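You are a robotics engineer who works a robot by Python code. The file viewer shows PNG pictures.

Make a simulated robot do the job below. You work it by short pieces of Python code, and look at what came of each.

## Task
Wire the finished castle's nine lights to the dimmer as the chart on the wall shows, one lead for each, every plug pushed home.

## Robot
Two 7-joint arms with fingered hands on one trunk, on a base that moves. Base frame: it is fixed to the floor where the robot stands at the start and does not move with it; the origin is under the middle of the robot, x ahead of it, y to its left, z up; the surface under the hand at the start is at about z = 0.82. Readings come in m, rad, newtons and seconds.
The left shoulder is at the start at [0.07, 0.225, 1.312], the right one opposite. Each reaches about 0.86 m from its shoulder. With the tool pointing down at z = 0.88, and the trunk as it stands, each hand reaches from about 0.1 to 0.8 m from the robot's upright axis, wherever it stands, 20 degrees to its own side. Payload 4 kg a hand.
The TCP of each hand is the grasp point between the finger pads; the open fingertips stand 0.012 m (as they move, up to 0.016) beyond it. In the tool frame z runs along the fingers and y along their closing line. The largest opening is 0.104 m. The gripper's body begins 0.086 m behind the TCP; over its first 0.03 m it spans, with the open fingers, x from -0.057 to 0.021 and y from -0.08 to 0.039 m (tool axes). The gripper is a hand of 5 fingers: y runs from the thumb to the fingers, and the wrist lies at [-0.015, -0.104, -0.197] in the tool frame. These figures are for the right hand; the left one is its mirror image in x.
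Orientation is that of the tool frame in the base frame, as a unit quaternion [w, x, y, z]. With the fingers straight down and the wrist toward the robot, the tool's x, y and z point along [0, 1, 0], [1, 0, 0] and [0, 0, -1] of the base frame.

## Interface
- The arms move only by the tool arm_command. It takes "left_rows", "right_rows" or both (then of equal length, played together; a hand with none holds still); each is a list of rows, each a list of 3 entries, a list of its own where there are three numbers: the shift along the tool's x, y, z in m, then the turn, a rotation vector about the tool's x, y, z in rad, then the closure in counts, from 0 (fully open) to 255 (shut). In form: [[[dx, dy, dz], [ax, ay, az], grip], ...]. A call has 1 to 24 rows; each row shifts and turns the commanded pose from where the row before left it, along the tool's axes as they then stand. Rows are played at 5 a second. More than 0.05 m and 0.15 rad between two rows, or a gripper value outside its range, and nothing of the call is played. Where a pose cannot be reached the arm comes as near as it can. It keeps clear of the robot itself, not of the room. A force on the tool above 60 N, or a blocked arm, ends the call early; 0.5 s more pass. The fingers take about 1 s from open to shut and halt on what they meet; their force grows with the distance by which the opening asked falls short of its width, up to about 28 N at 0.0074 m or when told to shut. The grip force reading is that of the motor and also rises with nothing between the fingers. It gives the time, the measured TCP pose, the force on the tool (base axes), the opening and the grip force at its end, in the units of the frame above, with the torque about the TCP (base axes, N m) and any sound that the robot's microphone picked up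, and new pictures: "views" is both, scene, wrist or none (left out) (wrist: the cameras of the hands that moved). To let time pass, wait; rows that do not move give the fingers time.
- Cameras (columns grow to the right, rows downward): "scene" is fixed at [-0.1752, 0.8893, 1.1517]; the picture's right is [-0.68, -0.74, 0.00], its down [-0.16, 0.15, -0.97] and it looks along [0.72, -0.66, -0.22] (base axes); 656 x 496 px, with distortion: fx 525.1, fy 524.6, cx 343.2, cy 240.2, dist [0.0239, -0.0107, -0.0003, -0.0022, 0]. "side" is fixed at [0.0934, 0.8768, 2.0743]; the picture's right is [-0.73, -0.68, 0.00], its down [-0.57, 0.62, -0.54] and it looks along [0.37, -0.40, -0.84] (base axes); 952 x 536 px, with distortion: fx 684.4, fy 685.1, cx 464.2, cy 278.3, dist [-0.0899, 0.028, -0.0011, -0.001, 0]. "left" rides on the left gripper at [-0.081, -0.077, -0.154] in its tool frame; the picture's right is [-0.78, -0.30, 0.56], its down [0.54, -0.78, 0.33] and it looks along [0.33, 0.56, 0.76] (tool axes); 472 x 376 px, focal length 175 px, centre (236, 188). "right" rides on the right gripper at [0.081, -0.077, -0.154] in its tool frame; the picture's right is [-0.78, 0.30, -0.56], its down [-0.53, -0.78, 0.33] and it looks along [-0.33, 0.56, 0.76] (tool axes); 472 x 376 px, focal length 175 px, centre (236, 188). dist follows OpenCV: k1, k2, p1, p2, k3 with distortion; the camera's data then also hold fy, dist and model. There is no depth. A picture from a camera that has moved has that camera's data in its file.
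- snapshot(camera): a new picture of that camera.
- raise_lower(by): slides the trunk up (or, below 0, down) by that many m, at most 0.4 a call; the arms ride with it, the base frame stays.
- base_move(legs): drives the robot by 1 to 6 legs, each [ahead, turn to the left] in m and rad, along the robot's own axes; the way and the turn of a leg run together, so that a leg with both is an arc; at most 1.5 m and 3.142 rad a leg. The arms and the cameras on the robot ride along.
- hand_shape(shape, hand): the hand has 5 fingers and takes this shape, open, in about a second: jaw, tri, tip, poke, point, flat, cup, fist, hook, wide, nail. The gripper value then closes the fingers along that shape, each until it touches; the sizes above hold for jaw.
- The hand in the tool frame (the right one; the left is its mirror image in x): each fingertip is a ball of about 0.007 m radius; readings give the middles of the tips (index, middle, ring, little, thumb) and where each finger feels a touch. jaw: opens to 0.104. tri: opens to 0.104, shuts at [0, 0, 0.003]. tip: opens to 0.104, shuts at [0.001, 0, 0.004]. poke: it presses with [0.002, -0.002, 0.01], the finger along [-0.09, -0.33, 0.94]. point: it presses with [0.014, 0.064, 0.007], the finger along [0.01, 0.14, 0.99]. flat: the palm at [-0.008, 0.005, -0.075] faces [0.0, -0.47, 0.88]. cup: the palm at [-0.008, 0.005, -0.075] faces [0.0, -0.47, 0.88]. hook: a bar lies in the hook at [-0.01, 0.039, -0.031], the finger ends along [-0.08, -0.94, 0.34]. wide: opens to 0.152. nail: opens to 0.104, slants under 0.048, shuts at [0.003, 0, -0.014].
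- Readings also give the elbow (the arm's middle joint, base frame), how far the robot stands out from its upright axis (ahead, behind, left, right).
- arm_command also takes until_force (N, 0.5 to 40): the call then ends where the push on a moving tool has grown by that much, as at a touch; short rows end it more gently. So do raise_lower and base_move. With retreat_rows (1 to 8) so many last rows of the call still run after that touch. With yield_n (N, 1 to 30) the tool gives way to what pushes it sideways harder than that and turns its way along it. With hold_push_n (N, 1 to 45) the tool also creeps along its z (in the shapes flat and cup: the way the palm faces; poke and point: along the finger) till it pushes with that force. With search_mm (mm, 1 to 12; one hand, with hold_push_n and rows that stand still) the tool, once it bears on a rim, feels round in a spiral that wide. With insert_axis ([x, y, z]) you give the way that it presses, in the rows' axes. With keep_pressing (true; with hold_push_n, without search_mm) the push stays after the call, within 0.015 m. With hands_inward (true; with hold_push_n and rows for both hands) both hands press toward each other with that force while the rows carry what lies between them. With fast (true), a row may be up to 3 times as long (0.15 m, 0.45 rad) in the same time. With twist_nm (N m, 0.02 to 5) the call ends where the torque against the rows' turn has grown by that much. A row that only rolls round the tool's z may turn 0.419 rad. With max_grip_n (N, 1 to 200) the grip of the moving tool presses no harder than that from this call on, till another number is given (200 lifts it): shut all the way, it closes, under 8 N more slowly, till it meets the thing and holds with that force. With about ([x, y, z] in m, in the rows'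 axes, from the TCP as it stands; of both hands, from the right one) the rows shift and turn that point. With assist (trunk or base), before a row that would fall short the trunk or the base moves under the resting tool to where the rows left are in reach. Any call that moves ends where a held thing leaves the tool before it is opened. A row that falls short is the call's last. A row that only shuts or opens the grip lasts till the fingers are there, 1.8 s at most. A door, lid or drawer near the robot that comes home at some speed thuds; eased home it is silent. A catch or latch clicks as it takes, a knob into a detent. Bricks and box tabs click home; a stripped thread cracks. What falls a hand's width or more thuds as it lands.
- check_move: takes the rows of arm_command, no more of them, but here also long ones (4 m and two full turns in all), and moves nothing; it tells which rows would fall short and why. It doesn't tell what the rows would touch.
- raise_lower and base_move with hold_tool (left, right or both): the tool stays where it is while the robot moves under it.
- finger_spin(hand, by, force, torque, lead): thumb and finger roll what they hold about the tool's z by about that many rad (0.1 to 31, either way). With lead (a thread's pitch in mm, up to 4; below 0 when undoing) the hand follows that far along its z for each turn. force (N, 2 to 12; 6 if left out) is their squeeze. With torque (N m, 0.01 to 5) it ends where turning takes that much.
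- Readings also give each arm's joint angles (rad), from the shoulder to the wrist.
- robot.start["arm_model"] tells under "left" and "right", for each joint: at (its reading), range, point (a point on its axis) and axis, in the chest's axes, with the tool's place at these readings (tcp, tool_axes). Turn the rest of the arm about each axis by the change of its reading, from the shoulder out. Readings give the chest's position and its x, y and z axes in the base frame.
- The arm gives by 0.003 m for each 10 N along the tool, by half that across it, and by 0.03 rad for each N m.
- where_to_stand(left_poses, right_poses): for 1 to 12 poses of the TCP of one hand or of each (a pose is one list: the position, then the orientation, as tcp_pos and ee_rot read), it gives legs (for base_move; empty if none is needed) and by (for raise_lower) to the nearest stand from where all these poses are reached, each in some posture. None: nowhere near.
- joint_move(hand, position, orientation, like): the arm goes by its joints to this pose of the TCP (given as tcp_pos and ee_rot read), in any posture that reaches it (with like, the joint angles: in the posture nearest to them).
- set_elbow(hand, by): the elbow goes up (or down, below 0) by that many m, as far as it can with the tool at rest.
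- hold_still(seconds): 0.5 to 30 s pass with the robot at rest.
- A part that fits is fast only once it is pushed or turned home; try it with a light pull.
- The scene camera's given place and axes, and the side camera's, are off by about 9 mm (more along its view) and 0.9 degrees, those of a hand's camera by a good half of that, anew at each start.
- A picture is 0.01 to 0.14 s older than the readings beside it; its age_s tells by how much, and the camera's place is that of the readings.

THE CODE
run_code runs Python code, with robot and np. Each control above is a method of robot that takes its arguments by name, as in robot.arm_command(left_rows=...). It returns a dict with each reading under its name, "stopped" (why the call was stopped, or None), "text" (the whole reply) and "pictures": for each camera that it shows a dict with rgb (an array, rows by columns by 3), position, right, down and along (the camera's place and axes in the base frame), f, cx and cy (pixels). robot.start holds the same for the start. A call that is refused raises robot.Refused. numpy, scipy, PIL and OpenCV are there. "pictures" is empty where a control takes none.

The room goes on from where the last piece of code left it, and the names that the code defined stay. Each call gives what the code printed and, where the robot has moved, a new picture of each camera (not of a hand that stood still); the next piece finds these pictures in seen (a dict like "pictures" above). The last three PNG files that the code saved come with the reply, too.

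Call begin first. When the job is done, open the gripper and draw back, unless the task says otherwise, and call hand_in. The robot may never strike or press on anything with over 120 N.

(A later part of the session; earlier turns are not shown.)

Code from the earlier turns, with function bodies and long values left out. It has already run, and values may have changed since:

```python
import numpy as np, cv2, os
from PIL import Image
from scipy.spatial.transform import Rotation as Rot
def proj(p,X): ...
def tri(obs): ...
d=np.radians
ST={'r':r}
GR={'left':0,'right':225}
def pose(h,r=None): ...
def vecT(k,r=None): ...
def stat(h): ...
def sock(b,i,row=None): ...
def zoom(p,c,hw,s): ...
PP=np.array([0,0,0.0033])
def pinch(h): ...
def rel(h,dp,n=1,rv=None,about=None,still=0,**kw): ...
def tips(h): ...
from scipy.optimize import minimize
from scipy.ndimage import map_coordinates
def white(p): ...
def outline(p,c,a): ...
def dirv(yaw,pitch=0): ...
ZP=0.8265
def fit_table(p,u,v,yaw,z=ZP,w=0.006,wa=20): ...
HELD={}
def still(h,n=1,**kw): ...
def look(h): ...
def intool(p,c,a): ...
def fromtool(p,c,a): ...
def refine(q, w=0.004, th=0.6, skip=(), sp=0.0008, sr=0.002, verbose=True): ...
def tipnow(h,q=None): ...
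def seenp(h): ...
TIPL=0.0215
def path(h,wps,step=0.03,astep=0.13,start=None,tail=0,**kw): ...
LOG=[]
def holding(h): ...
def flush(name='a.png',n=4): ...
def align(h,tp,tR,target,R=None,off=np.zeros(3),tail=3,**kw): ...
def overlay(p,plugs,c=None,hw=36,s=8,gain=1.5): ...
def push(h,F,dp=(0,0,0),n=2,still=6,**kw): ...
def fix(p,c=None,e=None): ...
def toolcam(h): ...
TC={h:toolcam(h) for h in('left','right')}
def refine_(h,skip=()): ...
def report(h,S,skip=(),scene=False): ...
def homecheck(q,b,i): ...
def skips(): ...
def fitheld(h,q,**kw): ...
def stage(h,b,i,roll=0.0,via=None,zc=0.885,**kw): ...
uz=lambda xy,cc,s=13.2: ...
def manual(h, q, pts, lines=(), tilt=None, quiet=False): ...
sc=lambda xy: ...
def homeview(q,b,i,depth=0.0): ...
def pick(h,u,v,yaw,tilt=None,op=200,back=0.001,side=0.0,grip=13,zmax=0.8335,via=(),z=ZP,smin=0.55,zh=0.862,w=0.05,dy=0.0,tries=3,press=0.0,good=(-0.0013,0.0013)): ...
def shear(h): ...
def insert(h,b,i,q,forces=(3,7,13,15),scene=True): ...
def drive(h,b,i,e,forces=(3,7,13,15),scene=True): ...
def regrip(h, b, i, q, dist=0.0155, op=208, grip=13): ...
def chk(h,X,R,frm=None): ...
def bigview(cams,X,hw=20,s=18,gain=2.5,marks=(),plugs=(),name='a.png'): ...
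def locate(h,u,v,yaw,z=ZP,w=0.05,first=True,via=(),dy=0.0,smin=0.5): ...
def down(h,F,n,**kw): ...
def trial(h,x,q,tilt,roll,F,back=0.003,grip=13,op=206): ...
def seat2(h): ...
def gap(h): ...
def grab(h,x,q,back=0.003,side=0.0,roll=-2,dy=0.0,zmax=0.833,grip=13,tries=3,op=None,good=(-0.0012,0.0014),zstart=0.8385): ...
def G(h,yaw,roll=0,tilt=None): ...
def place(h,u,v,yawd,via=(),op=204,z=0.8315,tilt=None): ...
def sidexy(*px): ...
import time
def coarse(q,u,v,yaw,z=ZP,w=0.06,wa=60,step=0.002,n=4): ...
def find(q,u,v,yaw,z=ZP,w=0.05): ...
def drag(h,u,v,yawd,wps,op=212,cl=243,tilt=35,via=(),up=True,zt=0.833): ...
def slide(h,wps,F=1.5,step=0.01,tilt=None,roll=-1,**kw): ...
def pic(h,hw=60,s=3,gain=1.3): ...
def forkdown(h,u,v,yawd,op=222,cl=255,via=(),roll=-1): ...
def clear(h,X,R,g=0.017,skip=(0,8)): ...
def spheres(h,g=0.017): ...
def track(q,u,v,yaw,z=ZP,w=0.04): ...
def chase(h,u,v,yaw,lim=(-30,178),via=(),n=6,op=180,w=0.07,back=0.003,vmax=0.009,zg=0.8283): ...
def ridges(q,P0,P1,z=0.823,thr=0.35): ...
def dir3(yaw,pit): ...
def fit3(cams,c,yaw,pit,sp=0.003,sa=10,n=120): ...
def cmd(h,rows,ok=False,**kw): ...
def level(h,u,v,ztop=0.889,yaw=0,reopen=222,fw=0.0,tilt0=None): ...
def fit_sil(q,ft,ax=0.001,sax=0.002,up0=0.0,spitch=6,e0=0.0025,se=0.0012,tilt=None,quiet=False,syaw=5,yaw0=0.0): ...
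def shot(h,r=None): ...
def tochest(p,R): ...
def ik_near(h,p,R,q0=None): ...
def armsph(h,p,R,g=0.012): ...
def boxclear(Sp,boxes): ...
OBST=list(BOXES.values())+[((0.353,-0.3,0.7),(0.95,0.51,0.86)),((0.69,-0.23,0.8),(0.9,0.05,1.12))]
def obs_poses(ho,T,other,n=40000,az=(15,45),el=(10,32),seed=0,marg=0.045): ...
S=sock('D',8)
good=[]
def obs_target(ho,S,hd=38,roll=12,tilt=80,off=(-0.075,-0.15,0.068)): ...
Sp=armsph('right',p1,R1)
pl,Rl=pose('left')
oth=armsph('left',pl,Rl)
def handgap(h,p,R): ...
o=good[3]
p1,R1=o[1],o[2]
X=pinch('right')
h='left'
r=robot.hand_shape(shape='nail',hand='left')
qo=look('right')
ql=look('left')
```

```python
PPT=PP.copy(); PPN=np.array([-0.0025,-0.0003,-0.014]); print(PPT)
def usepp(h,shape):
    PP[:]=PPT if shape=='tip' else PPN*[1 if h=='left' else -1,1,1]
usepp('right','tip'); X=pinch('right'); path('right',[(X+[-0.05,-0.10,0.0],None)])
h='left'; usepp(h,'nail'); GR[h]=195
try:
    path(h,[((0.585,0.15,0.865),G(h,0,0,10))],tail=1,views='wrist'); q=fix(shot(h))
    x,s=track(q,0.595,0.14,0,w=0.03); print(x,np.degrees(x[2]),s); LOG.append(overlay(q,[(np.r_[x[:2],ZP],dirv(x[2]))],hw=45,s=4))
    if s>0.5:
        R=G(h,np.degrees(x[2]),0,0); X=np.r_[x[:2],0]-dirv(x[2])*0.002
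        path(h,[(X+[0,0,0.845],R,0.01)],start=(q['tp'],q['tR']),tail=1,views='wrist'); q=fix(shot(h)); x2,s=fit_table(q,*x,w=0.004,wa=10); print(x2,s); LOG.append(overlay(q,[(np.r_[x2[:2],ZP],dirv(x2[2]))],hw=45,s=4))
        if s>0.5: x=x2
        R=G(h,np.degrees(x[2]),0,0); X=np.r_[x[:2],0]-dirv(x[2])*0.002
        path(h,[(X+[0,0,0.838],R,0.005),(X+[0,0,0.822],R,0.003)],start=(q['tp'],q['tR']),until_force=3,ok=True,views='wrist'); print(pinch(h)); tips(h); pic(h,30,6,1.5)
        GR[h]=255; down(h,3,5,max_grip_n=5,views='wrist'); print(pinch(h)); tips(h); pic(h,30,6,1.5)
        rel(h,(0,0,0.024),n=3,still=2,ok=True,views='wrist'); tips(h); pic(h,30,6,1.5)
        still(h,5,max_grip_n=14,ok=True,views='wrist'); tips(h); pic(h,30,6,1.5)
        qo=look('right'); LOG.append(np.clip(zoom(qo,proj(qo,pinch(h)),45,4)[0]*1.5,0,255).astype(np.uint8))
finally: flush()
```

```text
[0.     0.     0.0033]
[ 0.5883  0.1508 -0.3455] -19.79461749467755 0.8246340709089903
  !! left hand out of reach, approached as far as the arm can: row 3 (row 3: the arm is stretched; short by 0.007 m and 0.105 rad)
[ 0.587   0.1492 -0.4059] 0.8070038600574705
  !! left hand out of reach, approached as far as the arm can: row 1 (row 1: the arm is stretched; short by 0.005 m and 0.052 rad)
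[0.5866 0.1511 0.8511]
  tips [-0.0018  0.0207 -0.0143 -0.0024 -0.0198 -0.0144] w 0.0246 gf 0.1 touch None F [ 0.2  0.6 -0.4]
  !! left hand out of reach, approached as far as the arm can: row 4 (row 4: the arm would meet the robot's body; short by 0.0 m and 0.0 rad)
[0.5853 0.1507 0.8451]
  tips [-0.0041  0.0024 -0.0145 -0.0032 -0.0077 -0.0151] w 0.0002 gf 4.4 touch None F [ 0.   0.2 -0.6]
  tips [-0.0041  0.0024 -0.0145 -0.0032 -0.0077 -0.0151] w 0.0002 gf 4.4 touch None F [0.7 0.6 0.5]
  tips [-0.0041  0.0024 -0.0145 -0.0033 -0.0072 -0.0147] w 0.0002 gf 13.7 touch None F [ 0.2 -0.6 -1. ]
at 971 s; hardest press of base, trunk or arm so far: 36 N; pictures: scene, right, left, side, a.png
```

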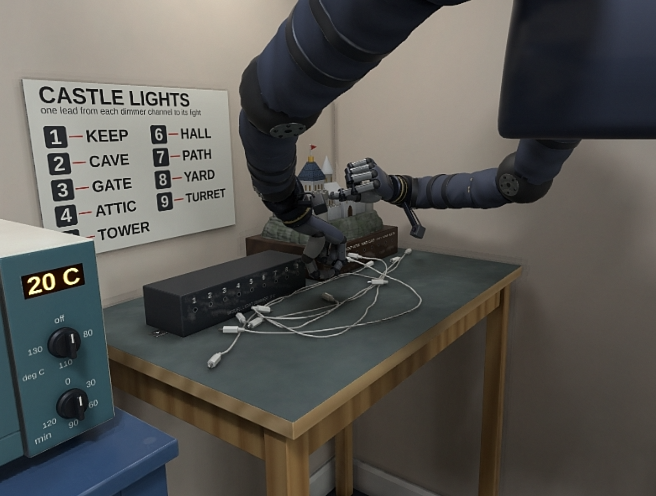

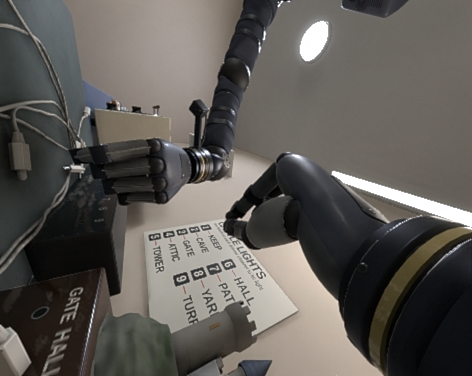

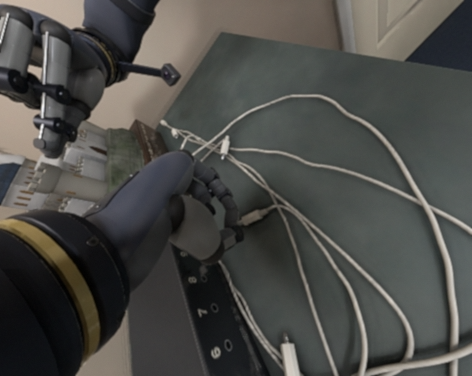

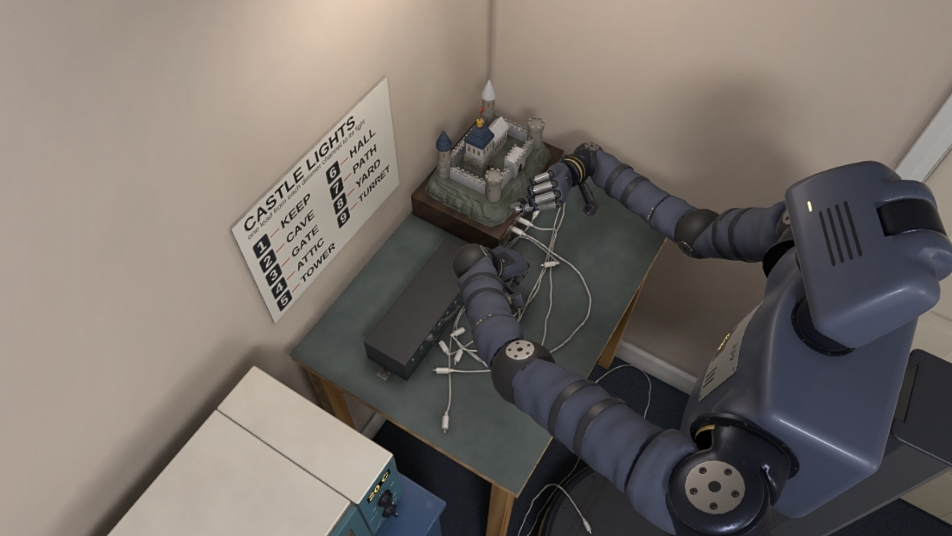

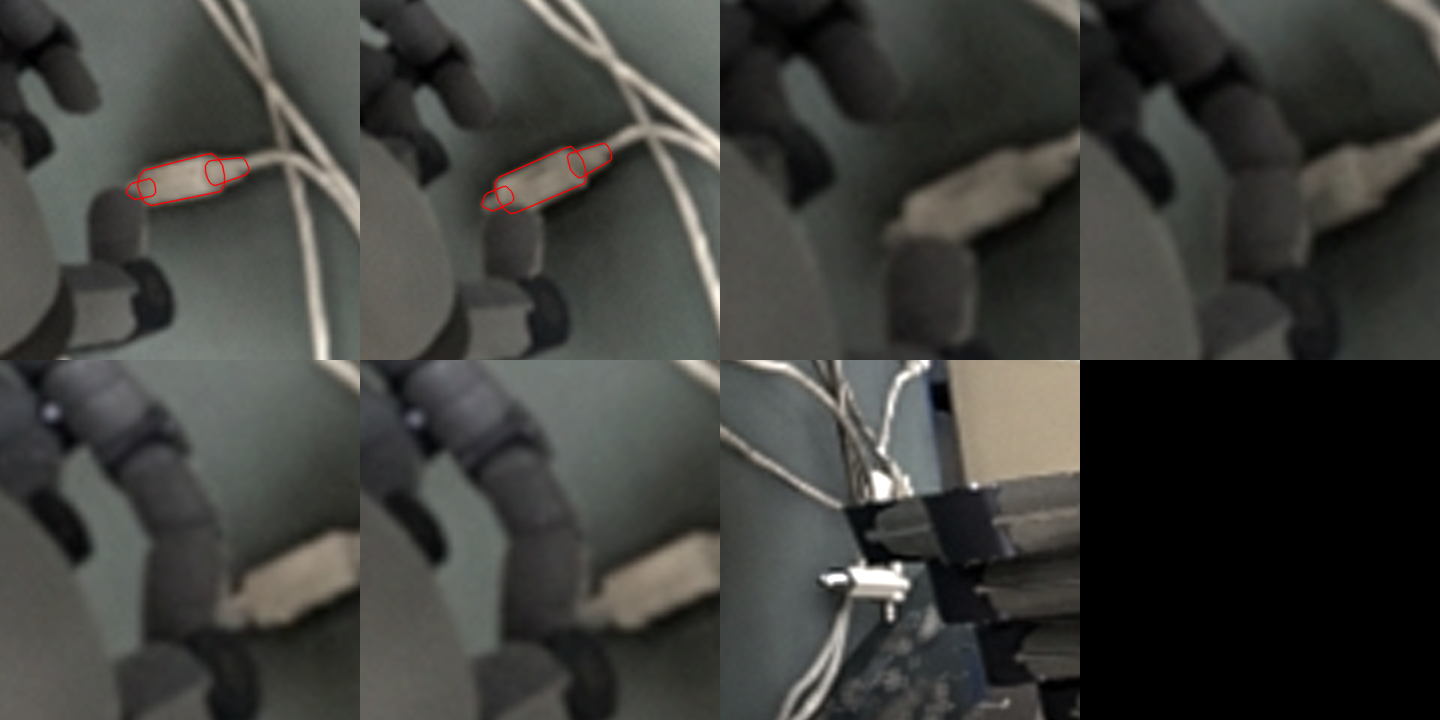

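```python
h='left'; usepp(h,'nail'); GR[h]=195
try:
    path(h,[((0.585,0.15,0.855),G(h,-20,0,30))],tail=2,views='wrist'); q=fix(shot(h))
    x,s=track(q,0.587,0.149,d(-23),w=0.03); print(x,np.degrees(x[2]),s); LOG.append(overlay(q,[(np.r_[x[:2],ZP],dirv(x[2]))],hw=45,s=4))
    if s>0.5:
        R=G(h,np.degrees(x[2]),0,35); X=np.r_[x[:2],0]-dirv(x[2])*0.002
        path(h,[(X+[0,0,0.84],R,0.005),(X+[0,0,0.822],R,0.003)],start=(q['tp'],q['tR']),until_force=3,ok=True,views='wrist'); print(pinch(h)); tips(h); pic(h,30,6,1.5)
        GR[h]=255; down(h,2,5,max_grip_n=6,views='wrist'); print(pinch(h)); tips(h); pic(h,30,6,1.5)
        rel(h,(0,0,0.024),n=3,still=2,ok=True,views='wrist'); tips(h); pic(h,30,6,1.5)
        still(h,5,max_grip_n=14,ok=True,views='wrist'); tips(h); pic(h,30,6,1.5)
        qo=look('right'); LOG.append(np.clip(zoom(qo,proj(qo,pinch(h)),45,4)[0]*1.5,0,255).astype(np.uint8))
finally: flush()
```

```text
[ 0.5882  0.1484 -0.3871] -22.18064768709211 0.803148878912324
STOPPED left stopped in row 9 (left hand): the force on the tool changed by as much as was asked; the commanded pose now lies on the row's line, as far along as the tool got
[0.5858 0.151  0.8284]
  tips [-0.0032  0.0191 -0.0147 -0.0021 -0.02   -0.0155] w 0.0246 gf 0.1 touch [[-0.0063, 0.0157, -0.0056], None, None, None, [-0.0079, -0.0155, -0.0087]] F [-0.1 -0.3  0.7]
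[0.5862 0.1501 0.8283]
  tips [-0.0026  0.0092 -0.014  -0.0029 -0.0134 -0.0147] w 0.008 gf 2.7 touch [[-0.0037, 0.0054, -0.0101], None, None, None, [-0.0029, -0.0064, -0.0127]] F [ 0.5 -0.1  1.2]
  tips [-0.0027  0.0095 -0.012  -0.0029 -0.0134 -0.0147] w 0.0073 gf 3.2 touch [[-0.0041, 0.0044, -0.0118], None, None, None, [-0.0018, -0.0069, -0.0116]] F [0.3 0.  0. ]
  tips [-0.0047  0.0098 -0.0143 -0.0015 -0.0136 -0.0148] w 0.0073 gf 6.4 touch [[-0.0004, 0.0036, -0.0103], None, None, None, [-0.0009, -0.0078, -0.0102]] F [-0.5  0.8  0.1]
at 988 s; hardest press of base, trunk or arm so far: 36 N; pictures: scene, left, side, a.png
```

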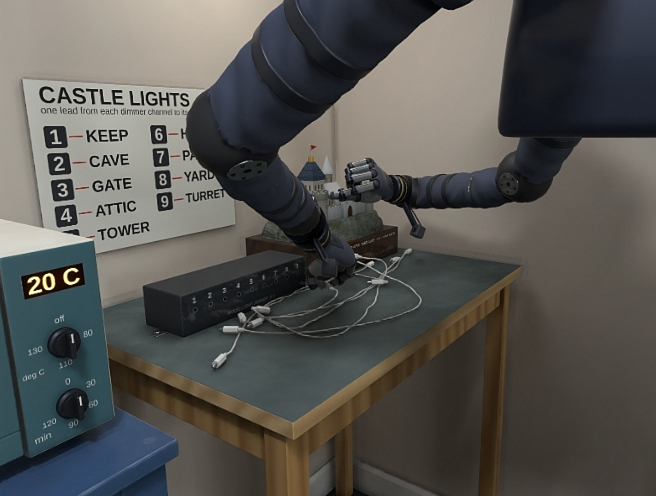

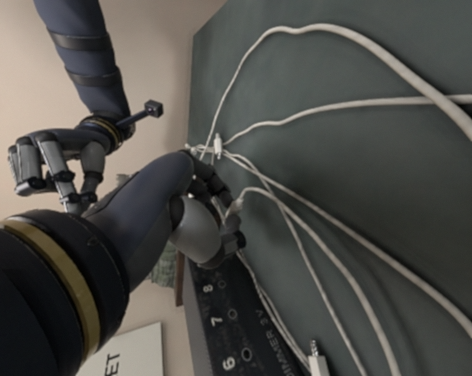

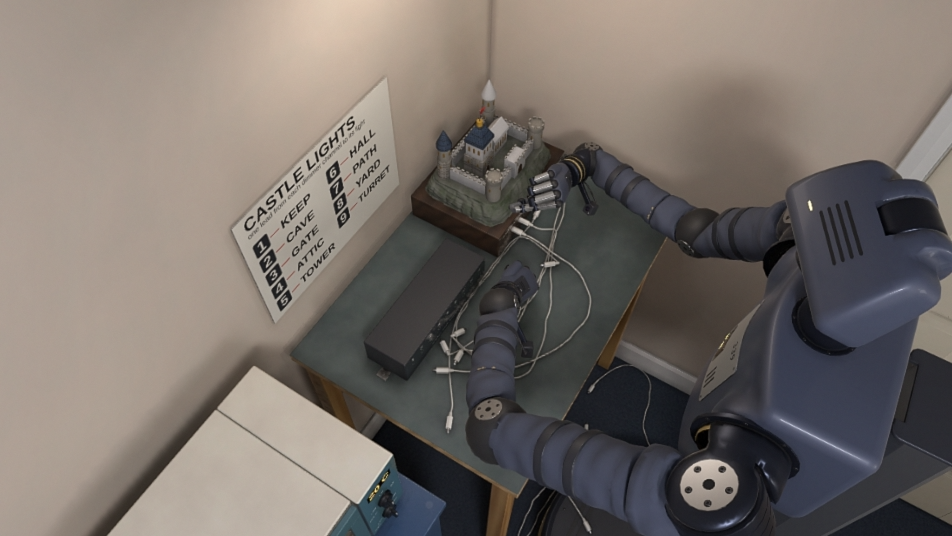

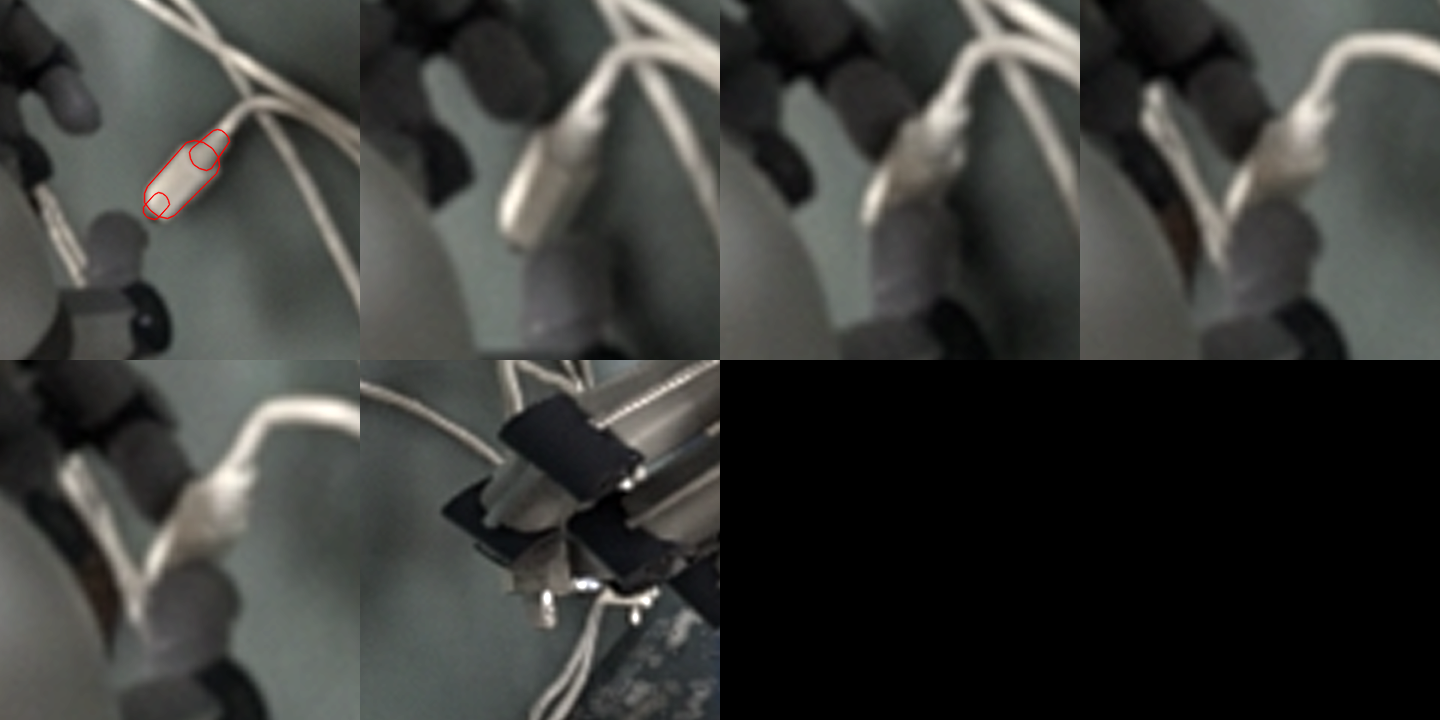

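```python
TILT=d(35); SH={'left':'nail','right':'tip'}
def ppof(h): return PPT if SH[h]=='tip' else PPN*[1 if h=='left' else -1,1,1]
def use(h): PP[:]=ppof(h)
def moveto(h,p1,R1,via=(),marg=0.025,**kw):
    use(h); g=handgap(h,p1,R1); c=boxclear(armsph(h,p1,R1),OBST); print('  observer gap %.3f clear %.3f'%(g,c)); assert g>marg and c>0.005
    path(h,list(via)+[(p1+R1@PP,R1,0.025)],tail=1,views='wrist',**kw)
h='left'; use(h); S=sock('D',8); s_=1
a0=np.array([np.cos(TILT),0,np.sin(TILT)]); dn=np.array([-np.sin(TILT),0,np.cos(TILT)])
HELD[h]=(PP+np.array([0,-0.0016,0])+a0*0.002+dn*0.0015,a0)
R=G(h,0); ct,at=HELD[h]; Xe=S-[0.007,0,0]-R@(ct+at*TIPL-PP)
path(h,[(Xe+[-0.015,0,0.003],R),(Xe,R,0.008)],tail=1); tips(h)
moveto('right',good[3][1],good[3][2]); qo=refine(fix(shot('right')),skip=skips()); use(h)
ql=refine(look(h),skip=skips()+[('D',8)],sp=0.0006,sr=0.001); tips(h)
bigview([qo,ql],S-[0.018,0,0],hw=40,s=10,gain=2,marks=[sock('D',i) for i in (7,8,9)],plugs=[fromtool(ql,*HELD[h])])
```

```text
tips [-0.0047  0.0098 -0.0143 -0.0021 -0.0138 -0.0136] w 0.0065 gf 6.0 touch [[-0.0016, 0.0035, -0.0092], None, None, None, [-0.0028, -0.0078, -0.0104]] F [-0.4 -0.4  0.3]
  observer gap 0.058 clear 0.012
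rings [('D', 8), ('D', 9)] shift mm [-0.4  1.1  0.3] res 0.28
rings [('D', 4), ('D', 5), ('D', 6)] shift mm [-0.4 -0.3 -0.3] res 0.14
  tips [-0.0047  0.0098 -0.0143 -0.0021 -0.0138 -0.0136] w 0.0064 gf 6.0 touch [[-0.0009, 0.0036, -0.009], None, None, None, [-0.0013, -0.0075, -0.0111]] F [ 0.2 -0.7 -0.5]
at 998 s; hardest press of base, trunk or arm so far: 36 N; pictures: scene, right, left, side, a.png
```

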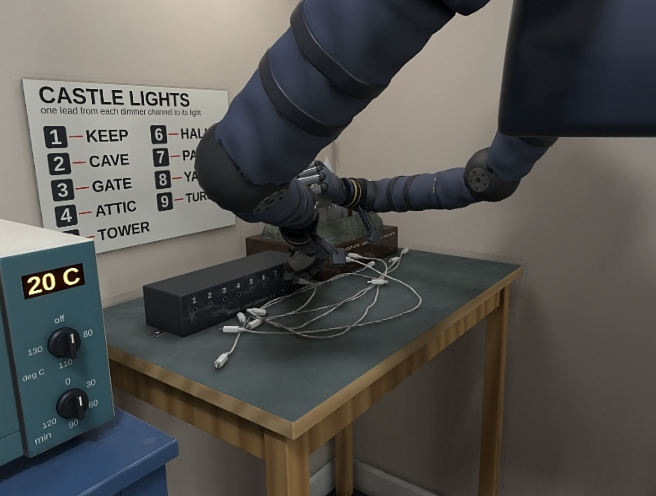

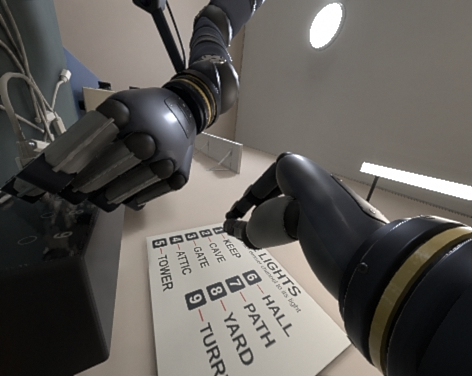

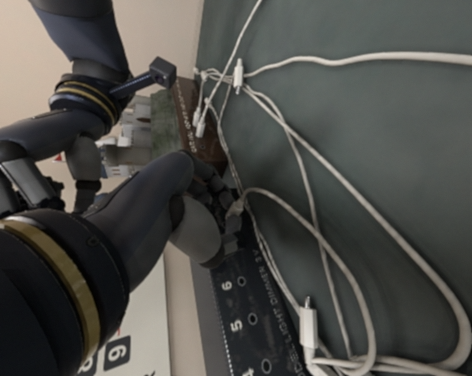

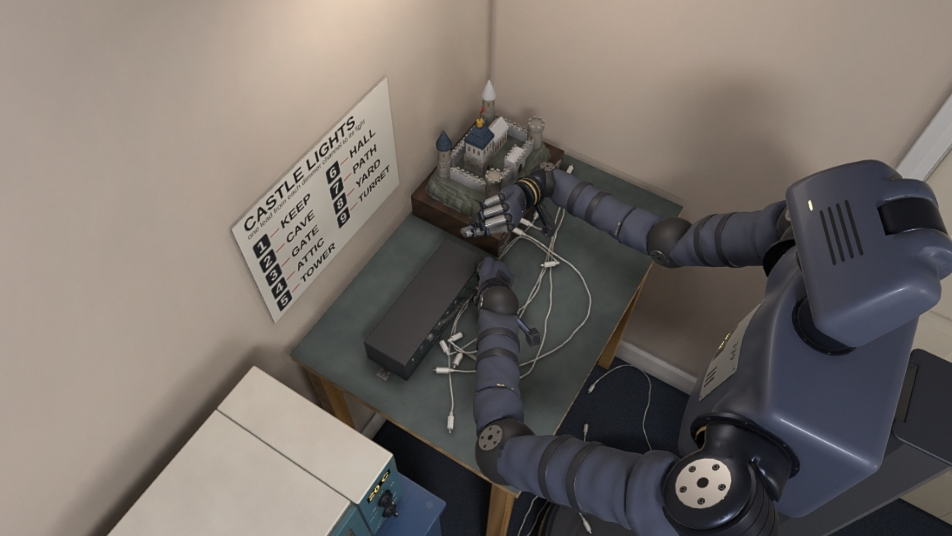

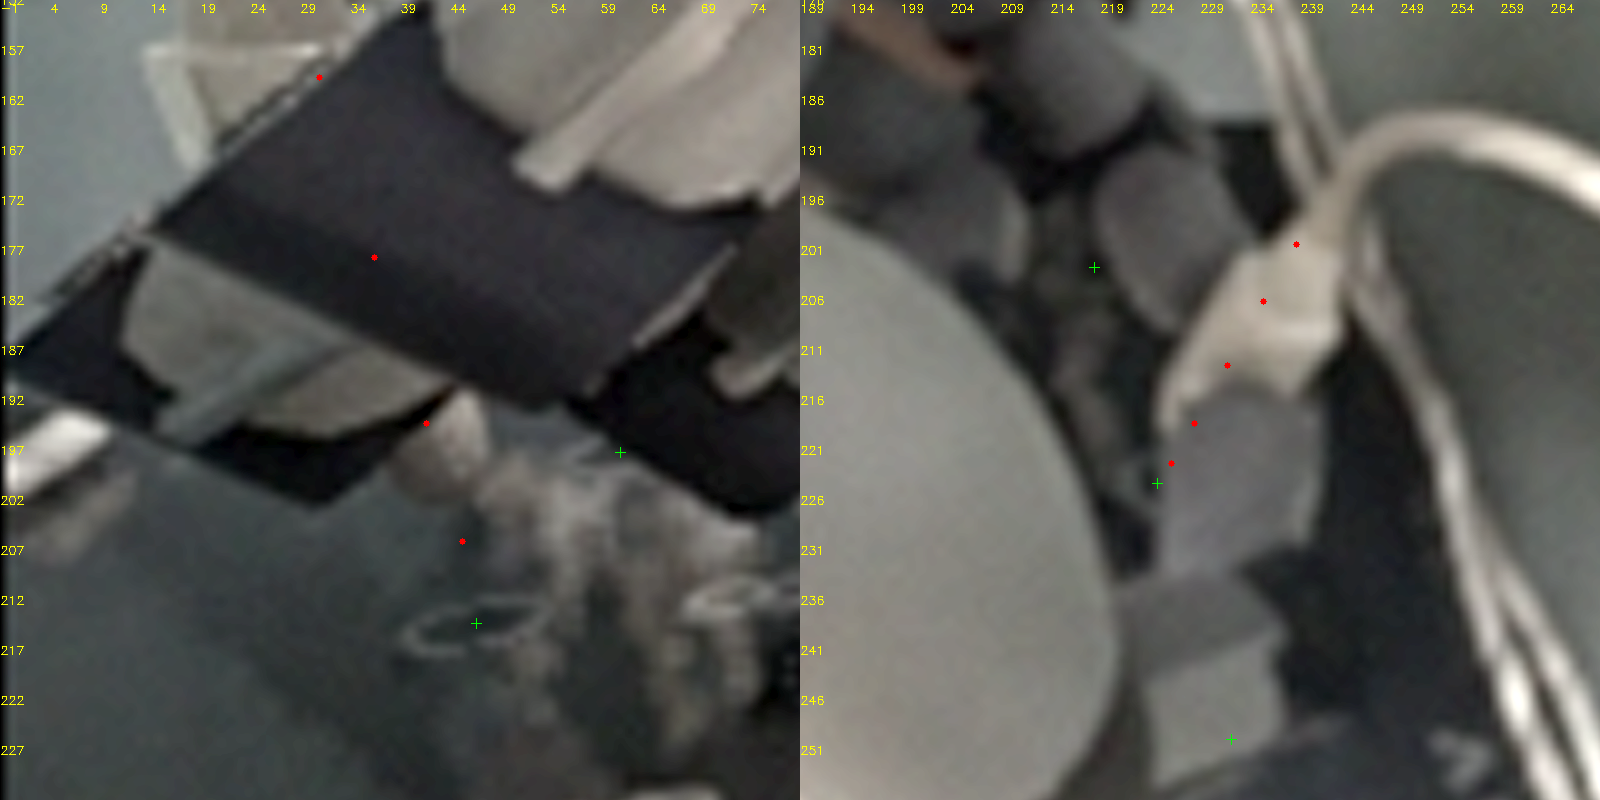

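```python
def segd(P,a,b):
    ab=b-a; t=np.clip((P-a)@ab/(ab@ab),0,1); return np.linalg.norm(P-a-t[:,None]*ab,axis=1)
def fitnail(h,q,ft,ax=0.001,sax=0.002,e0=0.003,se=0.001,up0=0.0,spitch=4,yaw0=0.0,syaw=4,quiet=False,n=150):
    tc=dict(TC[h]); tc['rgb']=q['rgb']; ft=np.array(ft); sgn=1 if h=='left' else -1; W=white(tc)
    mid=0.5*(ft[0]+ft[4]); mid=np.array([0.5*mid[0]+0.5*ppof(h)[0],mid[1],ppof(h)[2]])
    th=np.array([ppof(h)[0],mid[1]-0.0115,-0.0145]); A_=proj(tc,th); B_=proj(tc,th+[0,-0.02,-0.003])
    def mk(x):
        t=TILT-d(up0+x[4]*spitch); yw=d(yaw0+syaw*x[3]); a0=np.array([sgn*np.cos(t),0,np.sin(t)]); dn=np.array([-sgn*np.sin(t),0,np.cos(t)])
        a=a0*np.cos(yw)+np.array([0,1,0])*np.sin(yw); return mid+a*(ax+sax*x[0])+np.array([0,1,0])*0.0007*x[1]+dn*(e0+se*x[2]),a
    def f(x,o=1.0):
        c,a=mk(x); pts,nn,l=outline(tc,c,a); m=np.clip((segd(pts,A_,B_)-8.0)/1.5,0,1)
        s=lambda p: map_coordinates(W,[p[:,1],p[:,0]],order=1,mode='nearest')
        return -((np.tanh((s(pts-nn*o)-s(pts+nn*o))/0.5)-0.25)*l*m).sum()+0.5*(x@x)
    rng=np.random.default_rng(0); X=np.r_[np.zeros((1,5)),rng.normal(size=(n,5))*1.1]; sc=[f(x,1.5) for x in X]; best=[]
    for i in np.argsort(sc)[:3]:
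        s=minimize(f,X[i],method='Nelder-Mead',options=dict(initial_simplex=X[i]+np.r_[np.zeros((1,5)),np.eye(5)*0.5],xatol=0.03,fatol=0.02,maxfev=200)); best.append((s.fun,s.x))
    fv,x=min(best,key=lambda b:b[0]); ST['fit']=(ax+sax*x[0],e0+se*x[2],yaw0+syaw*x[3],up0+x[4]*spitch,-fv)
    if not quiet: print('  nailfit: ax %.1f e %.1f yaw %.1f noseup %.1f score %.1f'%(ST['fit'][0]*1000,ST['fit'][1]*1000,*ST['fit'][2:]))
    return mk(x)
h='left'; use(h); t0=time.time(); hd=fitnail(h,ql,ST['r']['left_fingertips']); print(time.time()-t0); HELD[h]=hd; print(np.round((tipnow(h,ql)-S)*1000,1),ql['tR']@hd[1])
for cam in (qo,ql): LOG.append(overlay(cam,[fromtool(ql,*hd)],c=proj(cam,S-[0.014 if cam is qo else 0.03,0,0]),hw=22,s=8,gain=2))
c,a=manual(h,ql,[(qo,(42.2,198),TIPL-0.0018,1.0),(ql,(240.3,200.3),-0.0223,0.7),(ql,(236.5,206),-0.0123,0.7)],lines=[(ql,(225.3,212.5)),(ql,(240.3,212))]); print(np.round((tipnow(h,ql)-S)*1000,1))
for cam in (qo,ql): LOG.append(overlay(cam,[(c,a)],c=proj(cam,S-[0.014 if cam is qo else 0.03,0,0]),hw=22,s=8,gain=2))
flush()
```

```text
  nailfit: ax 0.7 e 2.6 yaw -1.5 noseup 3.9 score 25.6
0.31934690475463867
[-7.9  1.4  0.5] [0.9977 0.0188 0.0654]
manual: c-pinch [-2.7  2.8 -1.1] yaw/pitch [-6.8 -1. ] res [ 0.   0.3  0.5  0.9  0.8 -0.4  0.4  1.6 -0.9]
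[-11.2  -0.4   0.4]
at 998 s; hardest press of base, trunk or arm so far: 36 N; pictures: a.png
```

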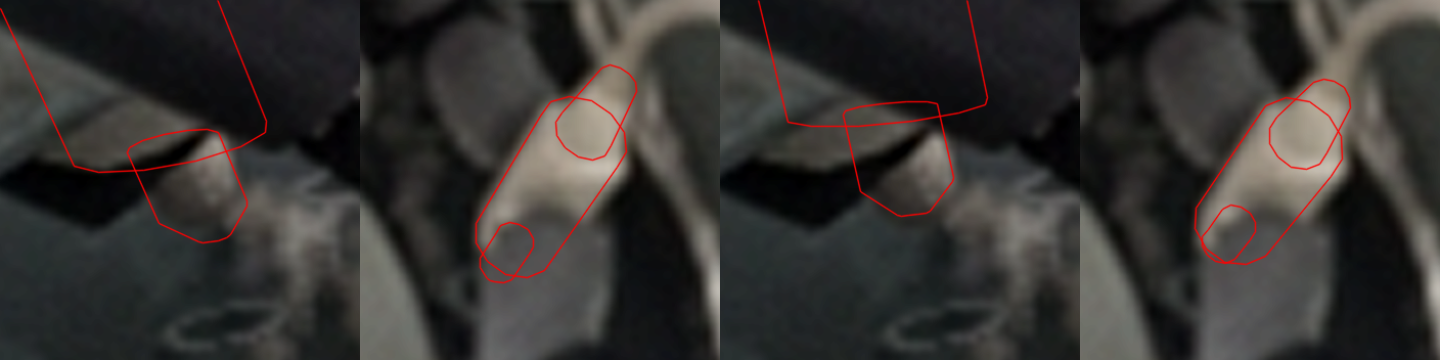

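```python
def obsview(ho,S,hw=30,s=6,gain=2):
    qo=look(ho); LOG.append(np.clip(zoom(qo,proj(qo,S-[0.012,0,0]),hw,s)[0].astype(float)*gain,0,255).astype(np.uint8)); return qo
def drive2(h,b,i,e,forces=(3,7,13,15),ho=None):
    S=sock(b,i); sk=skips()+[(b,i)]; snapd=False
    for F in forces:
        dp=np.array([0,-e[1]*0.7,-e[2]*0.7]); dp=dp if np.linalg.norm(dp)>0.0004 else np.zeros(3)
        r=push(h,F,dp,n=1,still=7 if F<10 else 10); q,e=report(h,S,sk); held=holding(h); sh=shear(h)
        if ho: obsview(ho,S)
        if 'snap' in str(r.get('heard')): snapd=True; break
        if not held or abs(sh)>0.008: print('PLUG SHIFTED',sh); break
        if F<5 and e[0]<0.001: print('NOT IN'); break
    return snapd,q,e
h='left'; use(h)
try:
    c,a=fromtool(ql,*HELD[h]); a=dir3(d(-5),d(0.5)); HELD[h]=intool(ql,S+[-0.0108,0.0001,0.0004]-a*TIPL,a)
    align(h,ql['tp'],ql['tR'],S-[0.004,0,0],tail=2,views='wrist',max_grip_n=20); q=refine_(h,skips()+[('D',8)]); e=tipnow(h,q)-S; print(np.round(e*1000,1)); tips(h); obsview('right',S)
    rel(h,(0.0015,-e[1],-e[2]),n=2,views='wrist'); q=refine_(h,skips()+[('D',8)]); e=tipnow(h,q)-S; print(np.round(e*1000,1))
    sn,q,e=drive2(h,'D',8,e,ho='right')
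finally: flush()
```

```text
[-3.6  0.  -0. ]
  tips [-0.0049  0.0088 -0.0135 -0.0028 -0.0133 -0.0148] w 0.0052 gf 8.9 touch [[-0.0036, 0.0048, -0.0109], None, None, None, [-0.0034, -0.0083, -0.0114]] F [ 0.  -0.3 -0.1]
[-2.1 -0.2  0.3]
  tips [-0.0034  0.0097 -0.0143 -0.0044 -0.0124 -0.0152] w 0.0058 gf 13.6 touch [[-0.001, 0.0047, -0.0087], None, None, None, [-0.0032, -0.0081, -0.0097]] F [-1.1 -1.  -0.1]
  mean F [-1.1321 -0.7494  0.04  ]
t 1007.6 tip-sock [ 1.9 -1.3  0.3] pinch-sock [-16.9  -3.7   1.9]
  tips [-0.0052  0.0085 -0.0137 -0.005  -0.0132 -0.0149] w 0.0056 gf 20.2 touch [[-0.0005, 0.0047, -0.0079], None, None, None, [-0.0027, -0.0082, -0.0097]] F [-6.7 -2.6 -0.4]
  mean F [-5.2532 -2.3185 -0.22  ]
t 1010.6 tip-sock [ 4.5 -1.1  0.8] pinch-sock [-14.4  -3.5   2.4]
  tips [-0.0047  0.0082 -0.014  -0.005  -0.0132 -0.0149] w 0.0061 gf 20.4 touch [[-0.001, 0.0041, -0.0095], None, None, None, [-0.0031, -0.0075, -0.0088]] F [-13.5  -0.4   1.1]
  mean F [-12.2631  -0.5918   0.26  ]
t 1014.6 tip-sock [ 6.3 -1.1  0.1] pinch-sock [-12.5  -3.5   1.7]
  tips [-0.0042  0.0088 -0.0137 -0.0023 -0.0125 -0.0153] w 0.006 gf 19.3 touch [[-0.0003, 0.0043, -0.0088], [0.0167, 0.0239, -0.0253], None, None, [-0.0004, -0.0081, -0.0089]] F [-14.9  -0.6   0.8]
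  mean F [-14.0158  -1.2319   0.13  ]
t 1018.3 tip-sock [ 8.4 -0.5  0.9] pinch-sock [-10.5  -2.9   2.5]
at 1020 s; hardest press of base, trunk or arm so far: 36 N; pictures: scene, left, side, a.png
```

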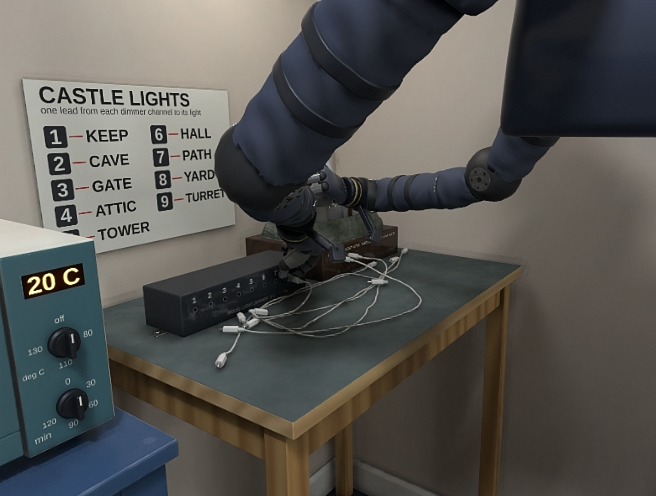

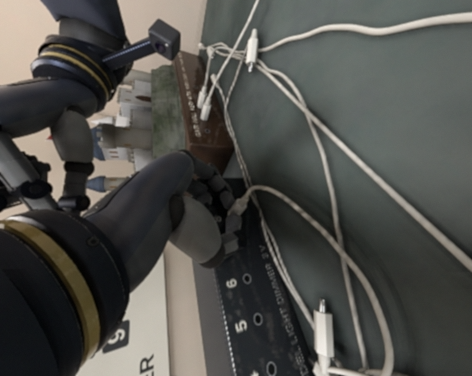

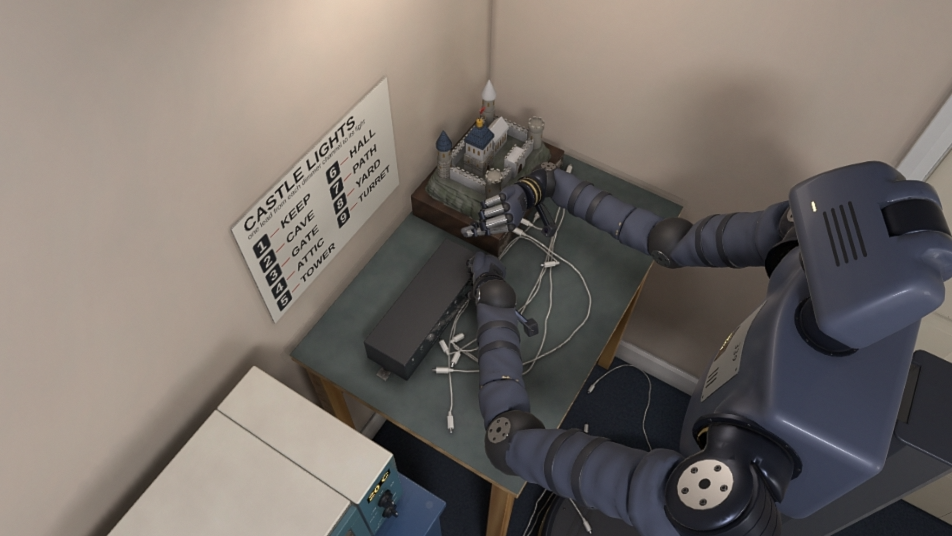

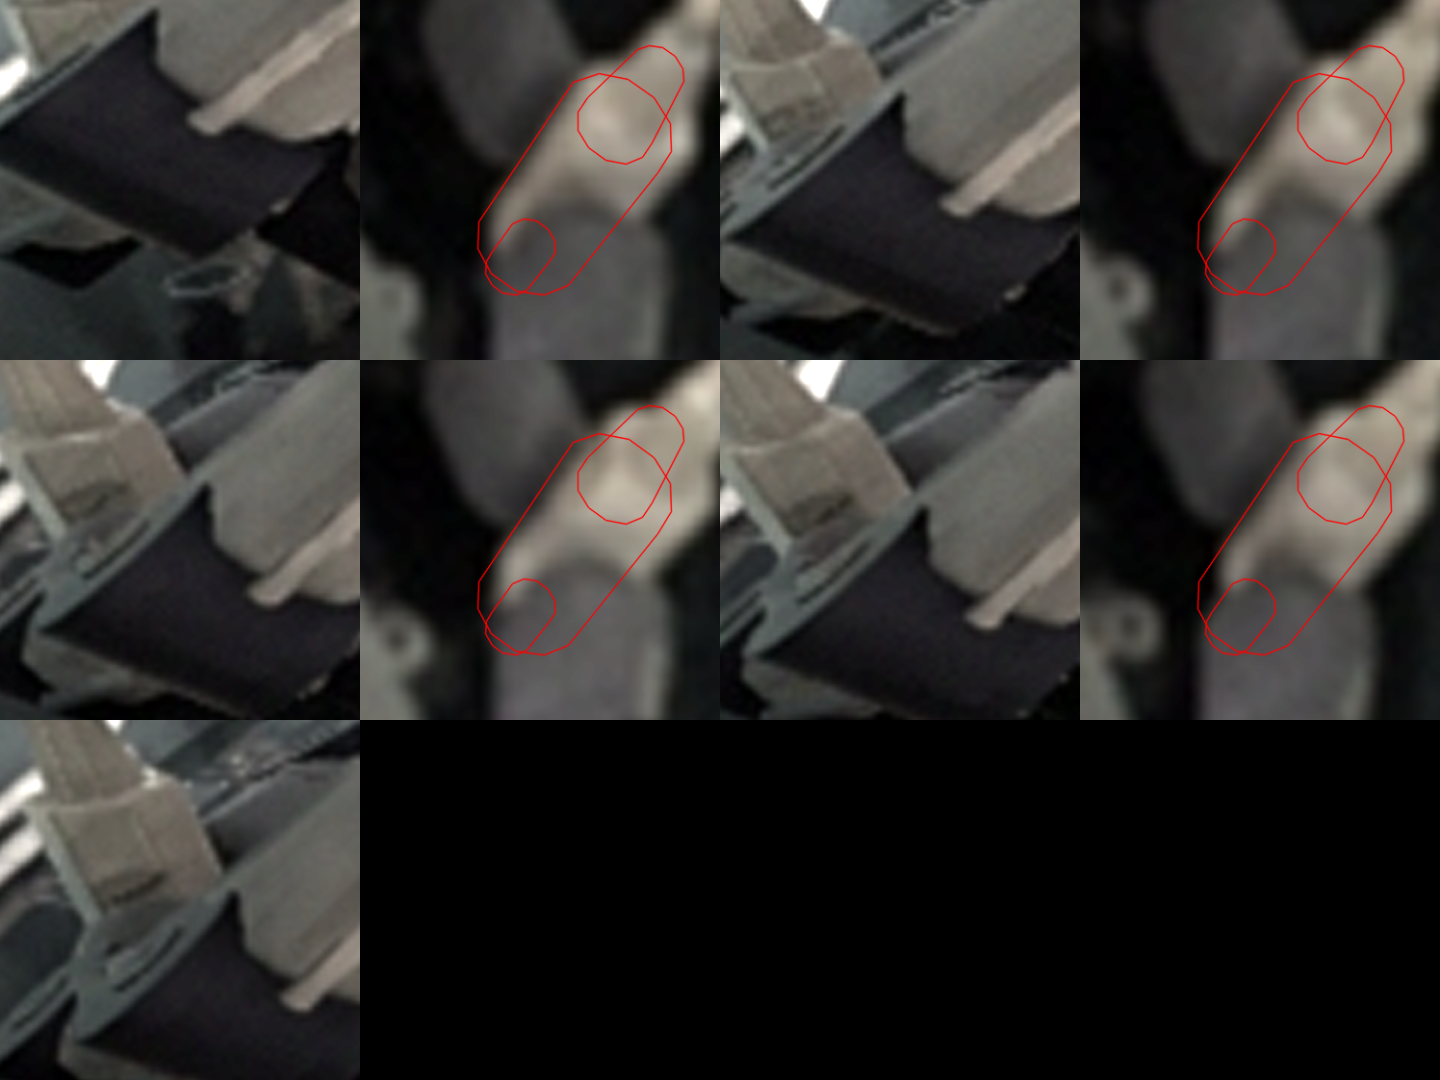

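```python
qo=refine(look('right'),skip=skips()+[('D',8)]); ql=refine(seenp('left'),skip=skips()+[('D',8)],sp=0.0006,sr=0.001)
ex=np.array([1.,0,0])
for cam in (qo,ql):
    for dep in (0.0,0.009):
        LOG.append(overlay(cam,[(S-[0.0123+dep,0,0],ex)],c=proj(cam,S-[0.028,0,0]),hw=36 if cam is qo else 18,s=5 if cam is qo else 10,gain=2))
flush()
```

```text
no rings
rings [('D', 4), ('D', 5), ('D', 6)] shift mm [-0.4  0.1  0.5] res 0.25
at 1024 s; hardest press of base, trunk or arm so far: 36 N; pictures: a.png
```

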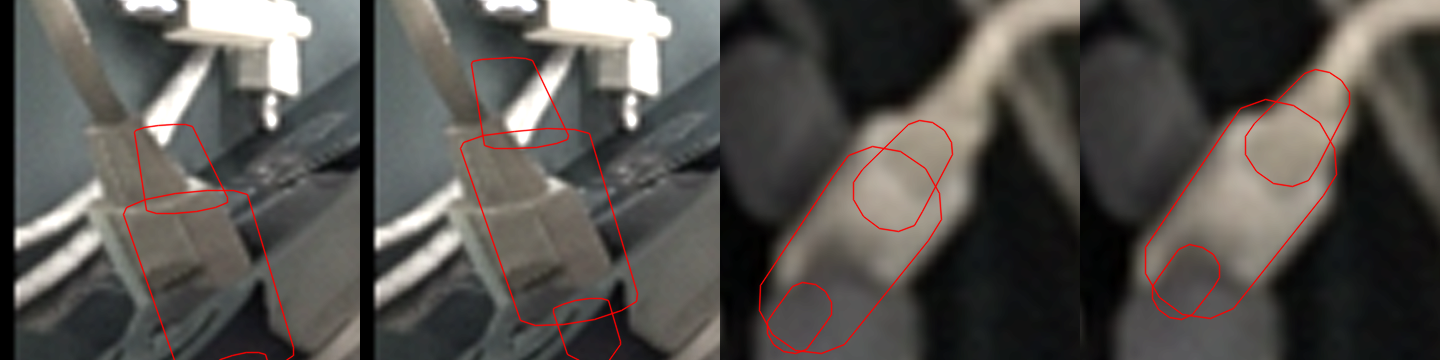

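```python
def unz(cam,X,hw,s,px): return proj(cam,X)-hw+np.array(px)/s
X0=S-[0.028,0,0]
for po,pl in (((132,205),(168,157)),((110,129),(218,98))):
    P,res=tri([(qo,unz(qo,X0,36,5,po)),(ql,unz(ql,X0,18,10,pl))]); print(np.round((P-S)*1000,1),res)
print(np.round((pinch('left')-S)*1000,1),np.round(pose('left')[1],3))
```

```text
[-25.6  -4.5  -2.2] [array([2.8, 0.8]), array([ 1.1, -0.6])]
[-36.2  -4.5  -2.5] [array([1. , 0.3]), array([ 0.4, -0.2])]
[-11.3  -2.5   1.9] [[ 0.82   0.079  0.566]
 [ 0.068 -0.997  0.04 ]
 [ 0.568  0.006 -0.823]]
at 1024 s; hardest press of base, trunk or arm so far: 36 N; pictures: none, as the robot has not moved
```

```python
def servo(h,target,R=None,sk=(),tol=0.0008,n=3):
    for k in range(n):
        q=refine_(h,sk); dp=target-(q['tp']+q['tR']@PP)
        if np.linalg.norm(dp)<tol and R is None: break
        rv=None if R is None else Rot.from_matrix(R@q['tR'].T).as_rotvec(); R=None
        rel(h,dp,n=max(1,int(np.linalg.norm(dp)/0.005)),rv=rv,about=PP,still=1,ok=True,views='wrist')
    q=refine_(h,sk); print('  servo err',np.round((target-(q['tp']+q['tR']@PP))*1000,1),'F',np.round(vecT(h+'_wrist_force'),1)); return q
def unload(h):
    f=vecT(h+'_wrist_force')[0]
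    if f<-2: rel(h,(f*0.0003,0,0),n=1,ok=True)
def regrip2(h,b,i,dist=0.019,roll=0,op=212,grip=24,e=0.003):
    S=sock(b,i); sk=skips()+[(b,i)]; unload(h); GR[h]=op; still(h,2,ok=True,views='wrist'); R=G(h,0,roll); up=-(R@[-(1 if h=='left' else -1)*np.sin(TILT),0,np.cos(TILT)])
    q=servo(h,S-[dist,0,0]+up*e+R[:,1]*0.001,R,sk); homecheck(q,b,i)
    GR[h]=255; still(h,4,max_grip_n=grip,ok=True,views='wrist'); tips(h)
    q=refine_(h,sk); HELD[h]=intool(q,S-[0.0109+0.002,0,0],ex); return q
h='left'; use(h)
try:
    q=regrip2(h,'D',8); obsview('right',S-[0.012,0,0],36,5)
    sn,q,e=drive2(h,'D',8,np.zeros(3),forces=(12,15),ho='right')
finally: flush()
```

```text
Traceback (most recent call last):
  File "code122", line 3, in servo
    q=refine_(h,sk); dp=target-(q['tp']+q['tR']@PP)
  File "code58", line 3, in refine_
    def refine_(h,skip=()): return refine(fix(shot(h)),verbose=False,skip=skip,sp=0.0006,sr=0.001)
                                   ~~~~~~^^^^^^^^^^^^^^^^^^^^^^^^^^^^^^^^^^^^^^^^^^^^^^^^^^^^^^^^^
  File "code34", line 12, in refine
    s,Y=findring(q,X,w)
        ~~~~~~~~^^^^^^^
  File "code16", line 27, in findring
    n=int(w/res)+24
          ~^~~~
TypeError: unsupported operand type(s) for /: 'float' and 'list'
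at 1033 s; hardest press of base, trunk or arm so far: 36 N; pictures: scene, left, side
```

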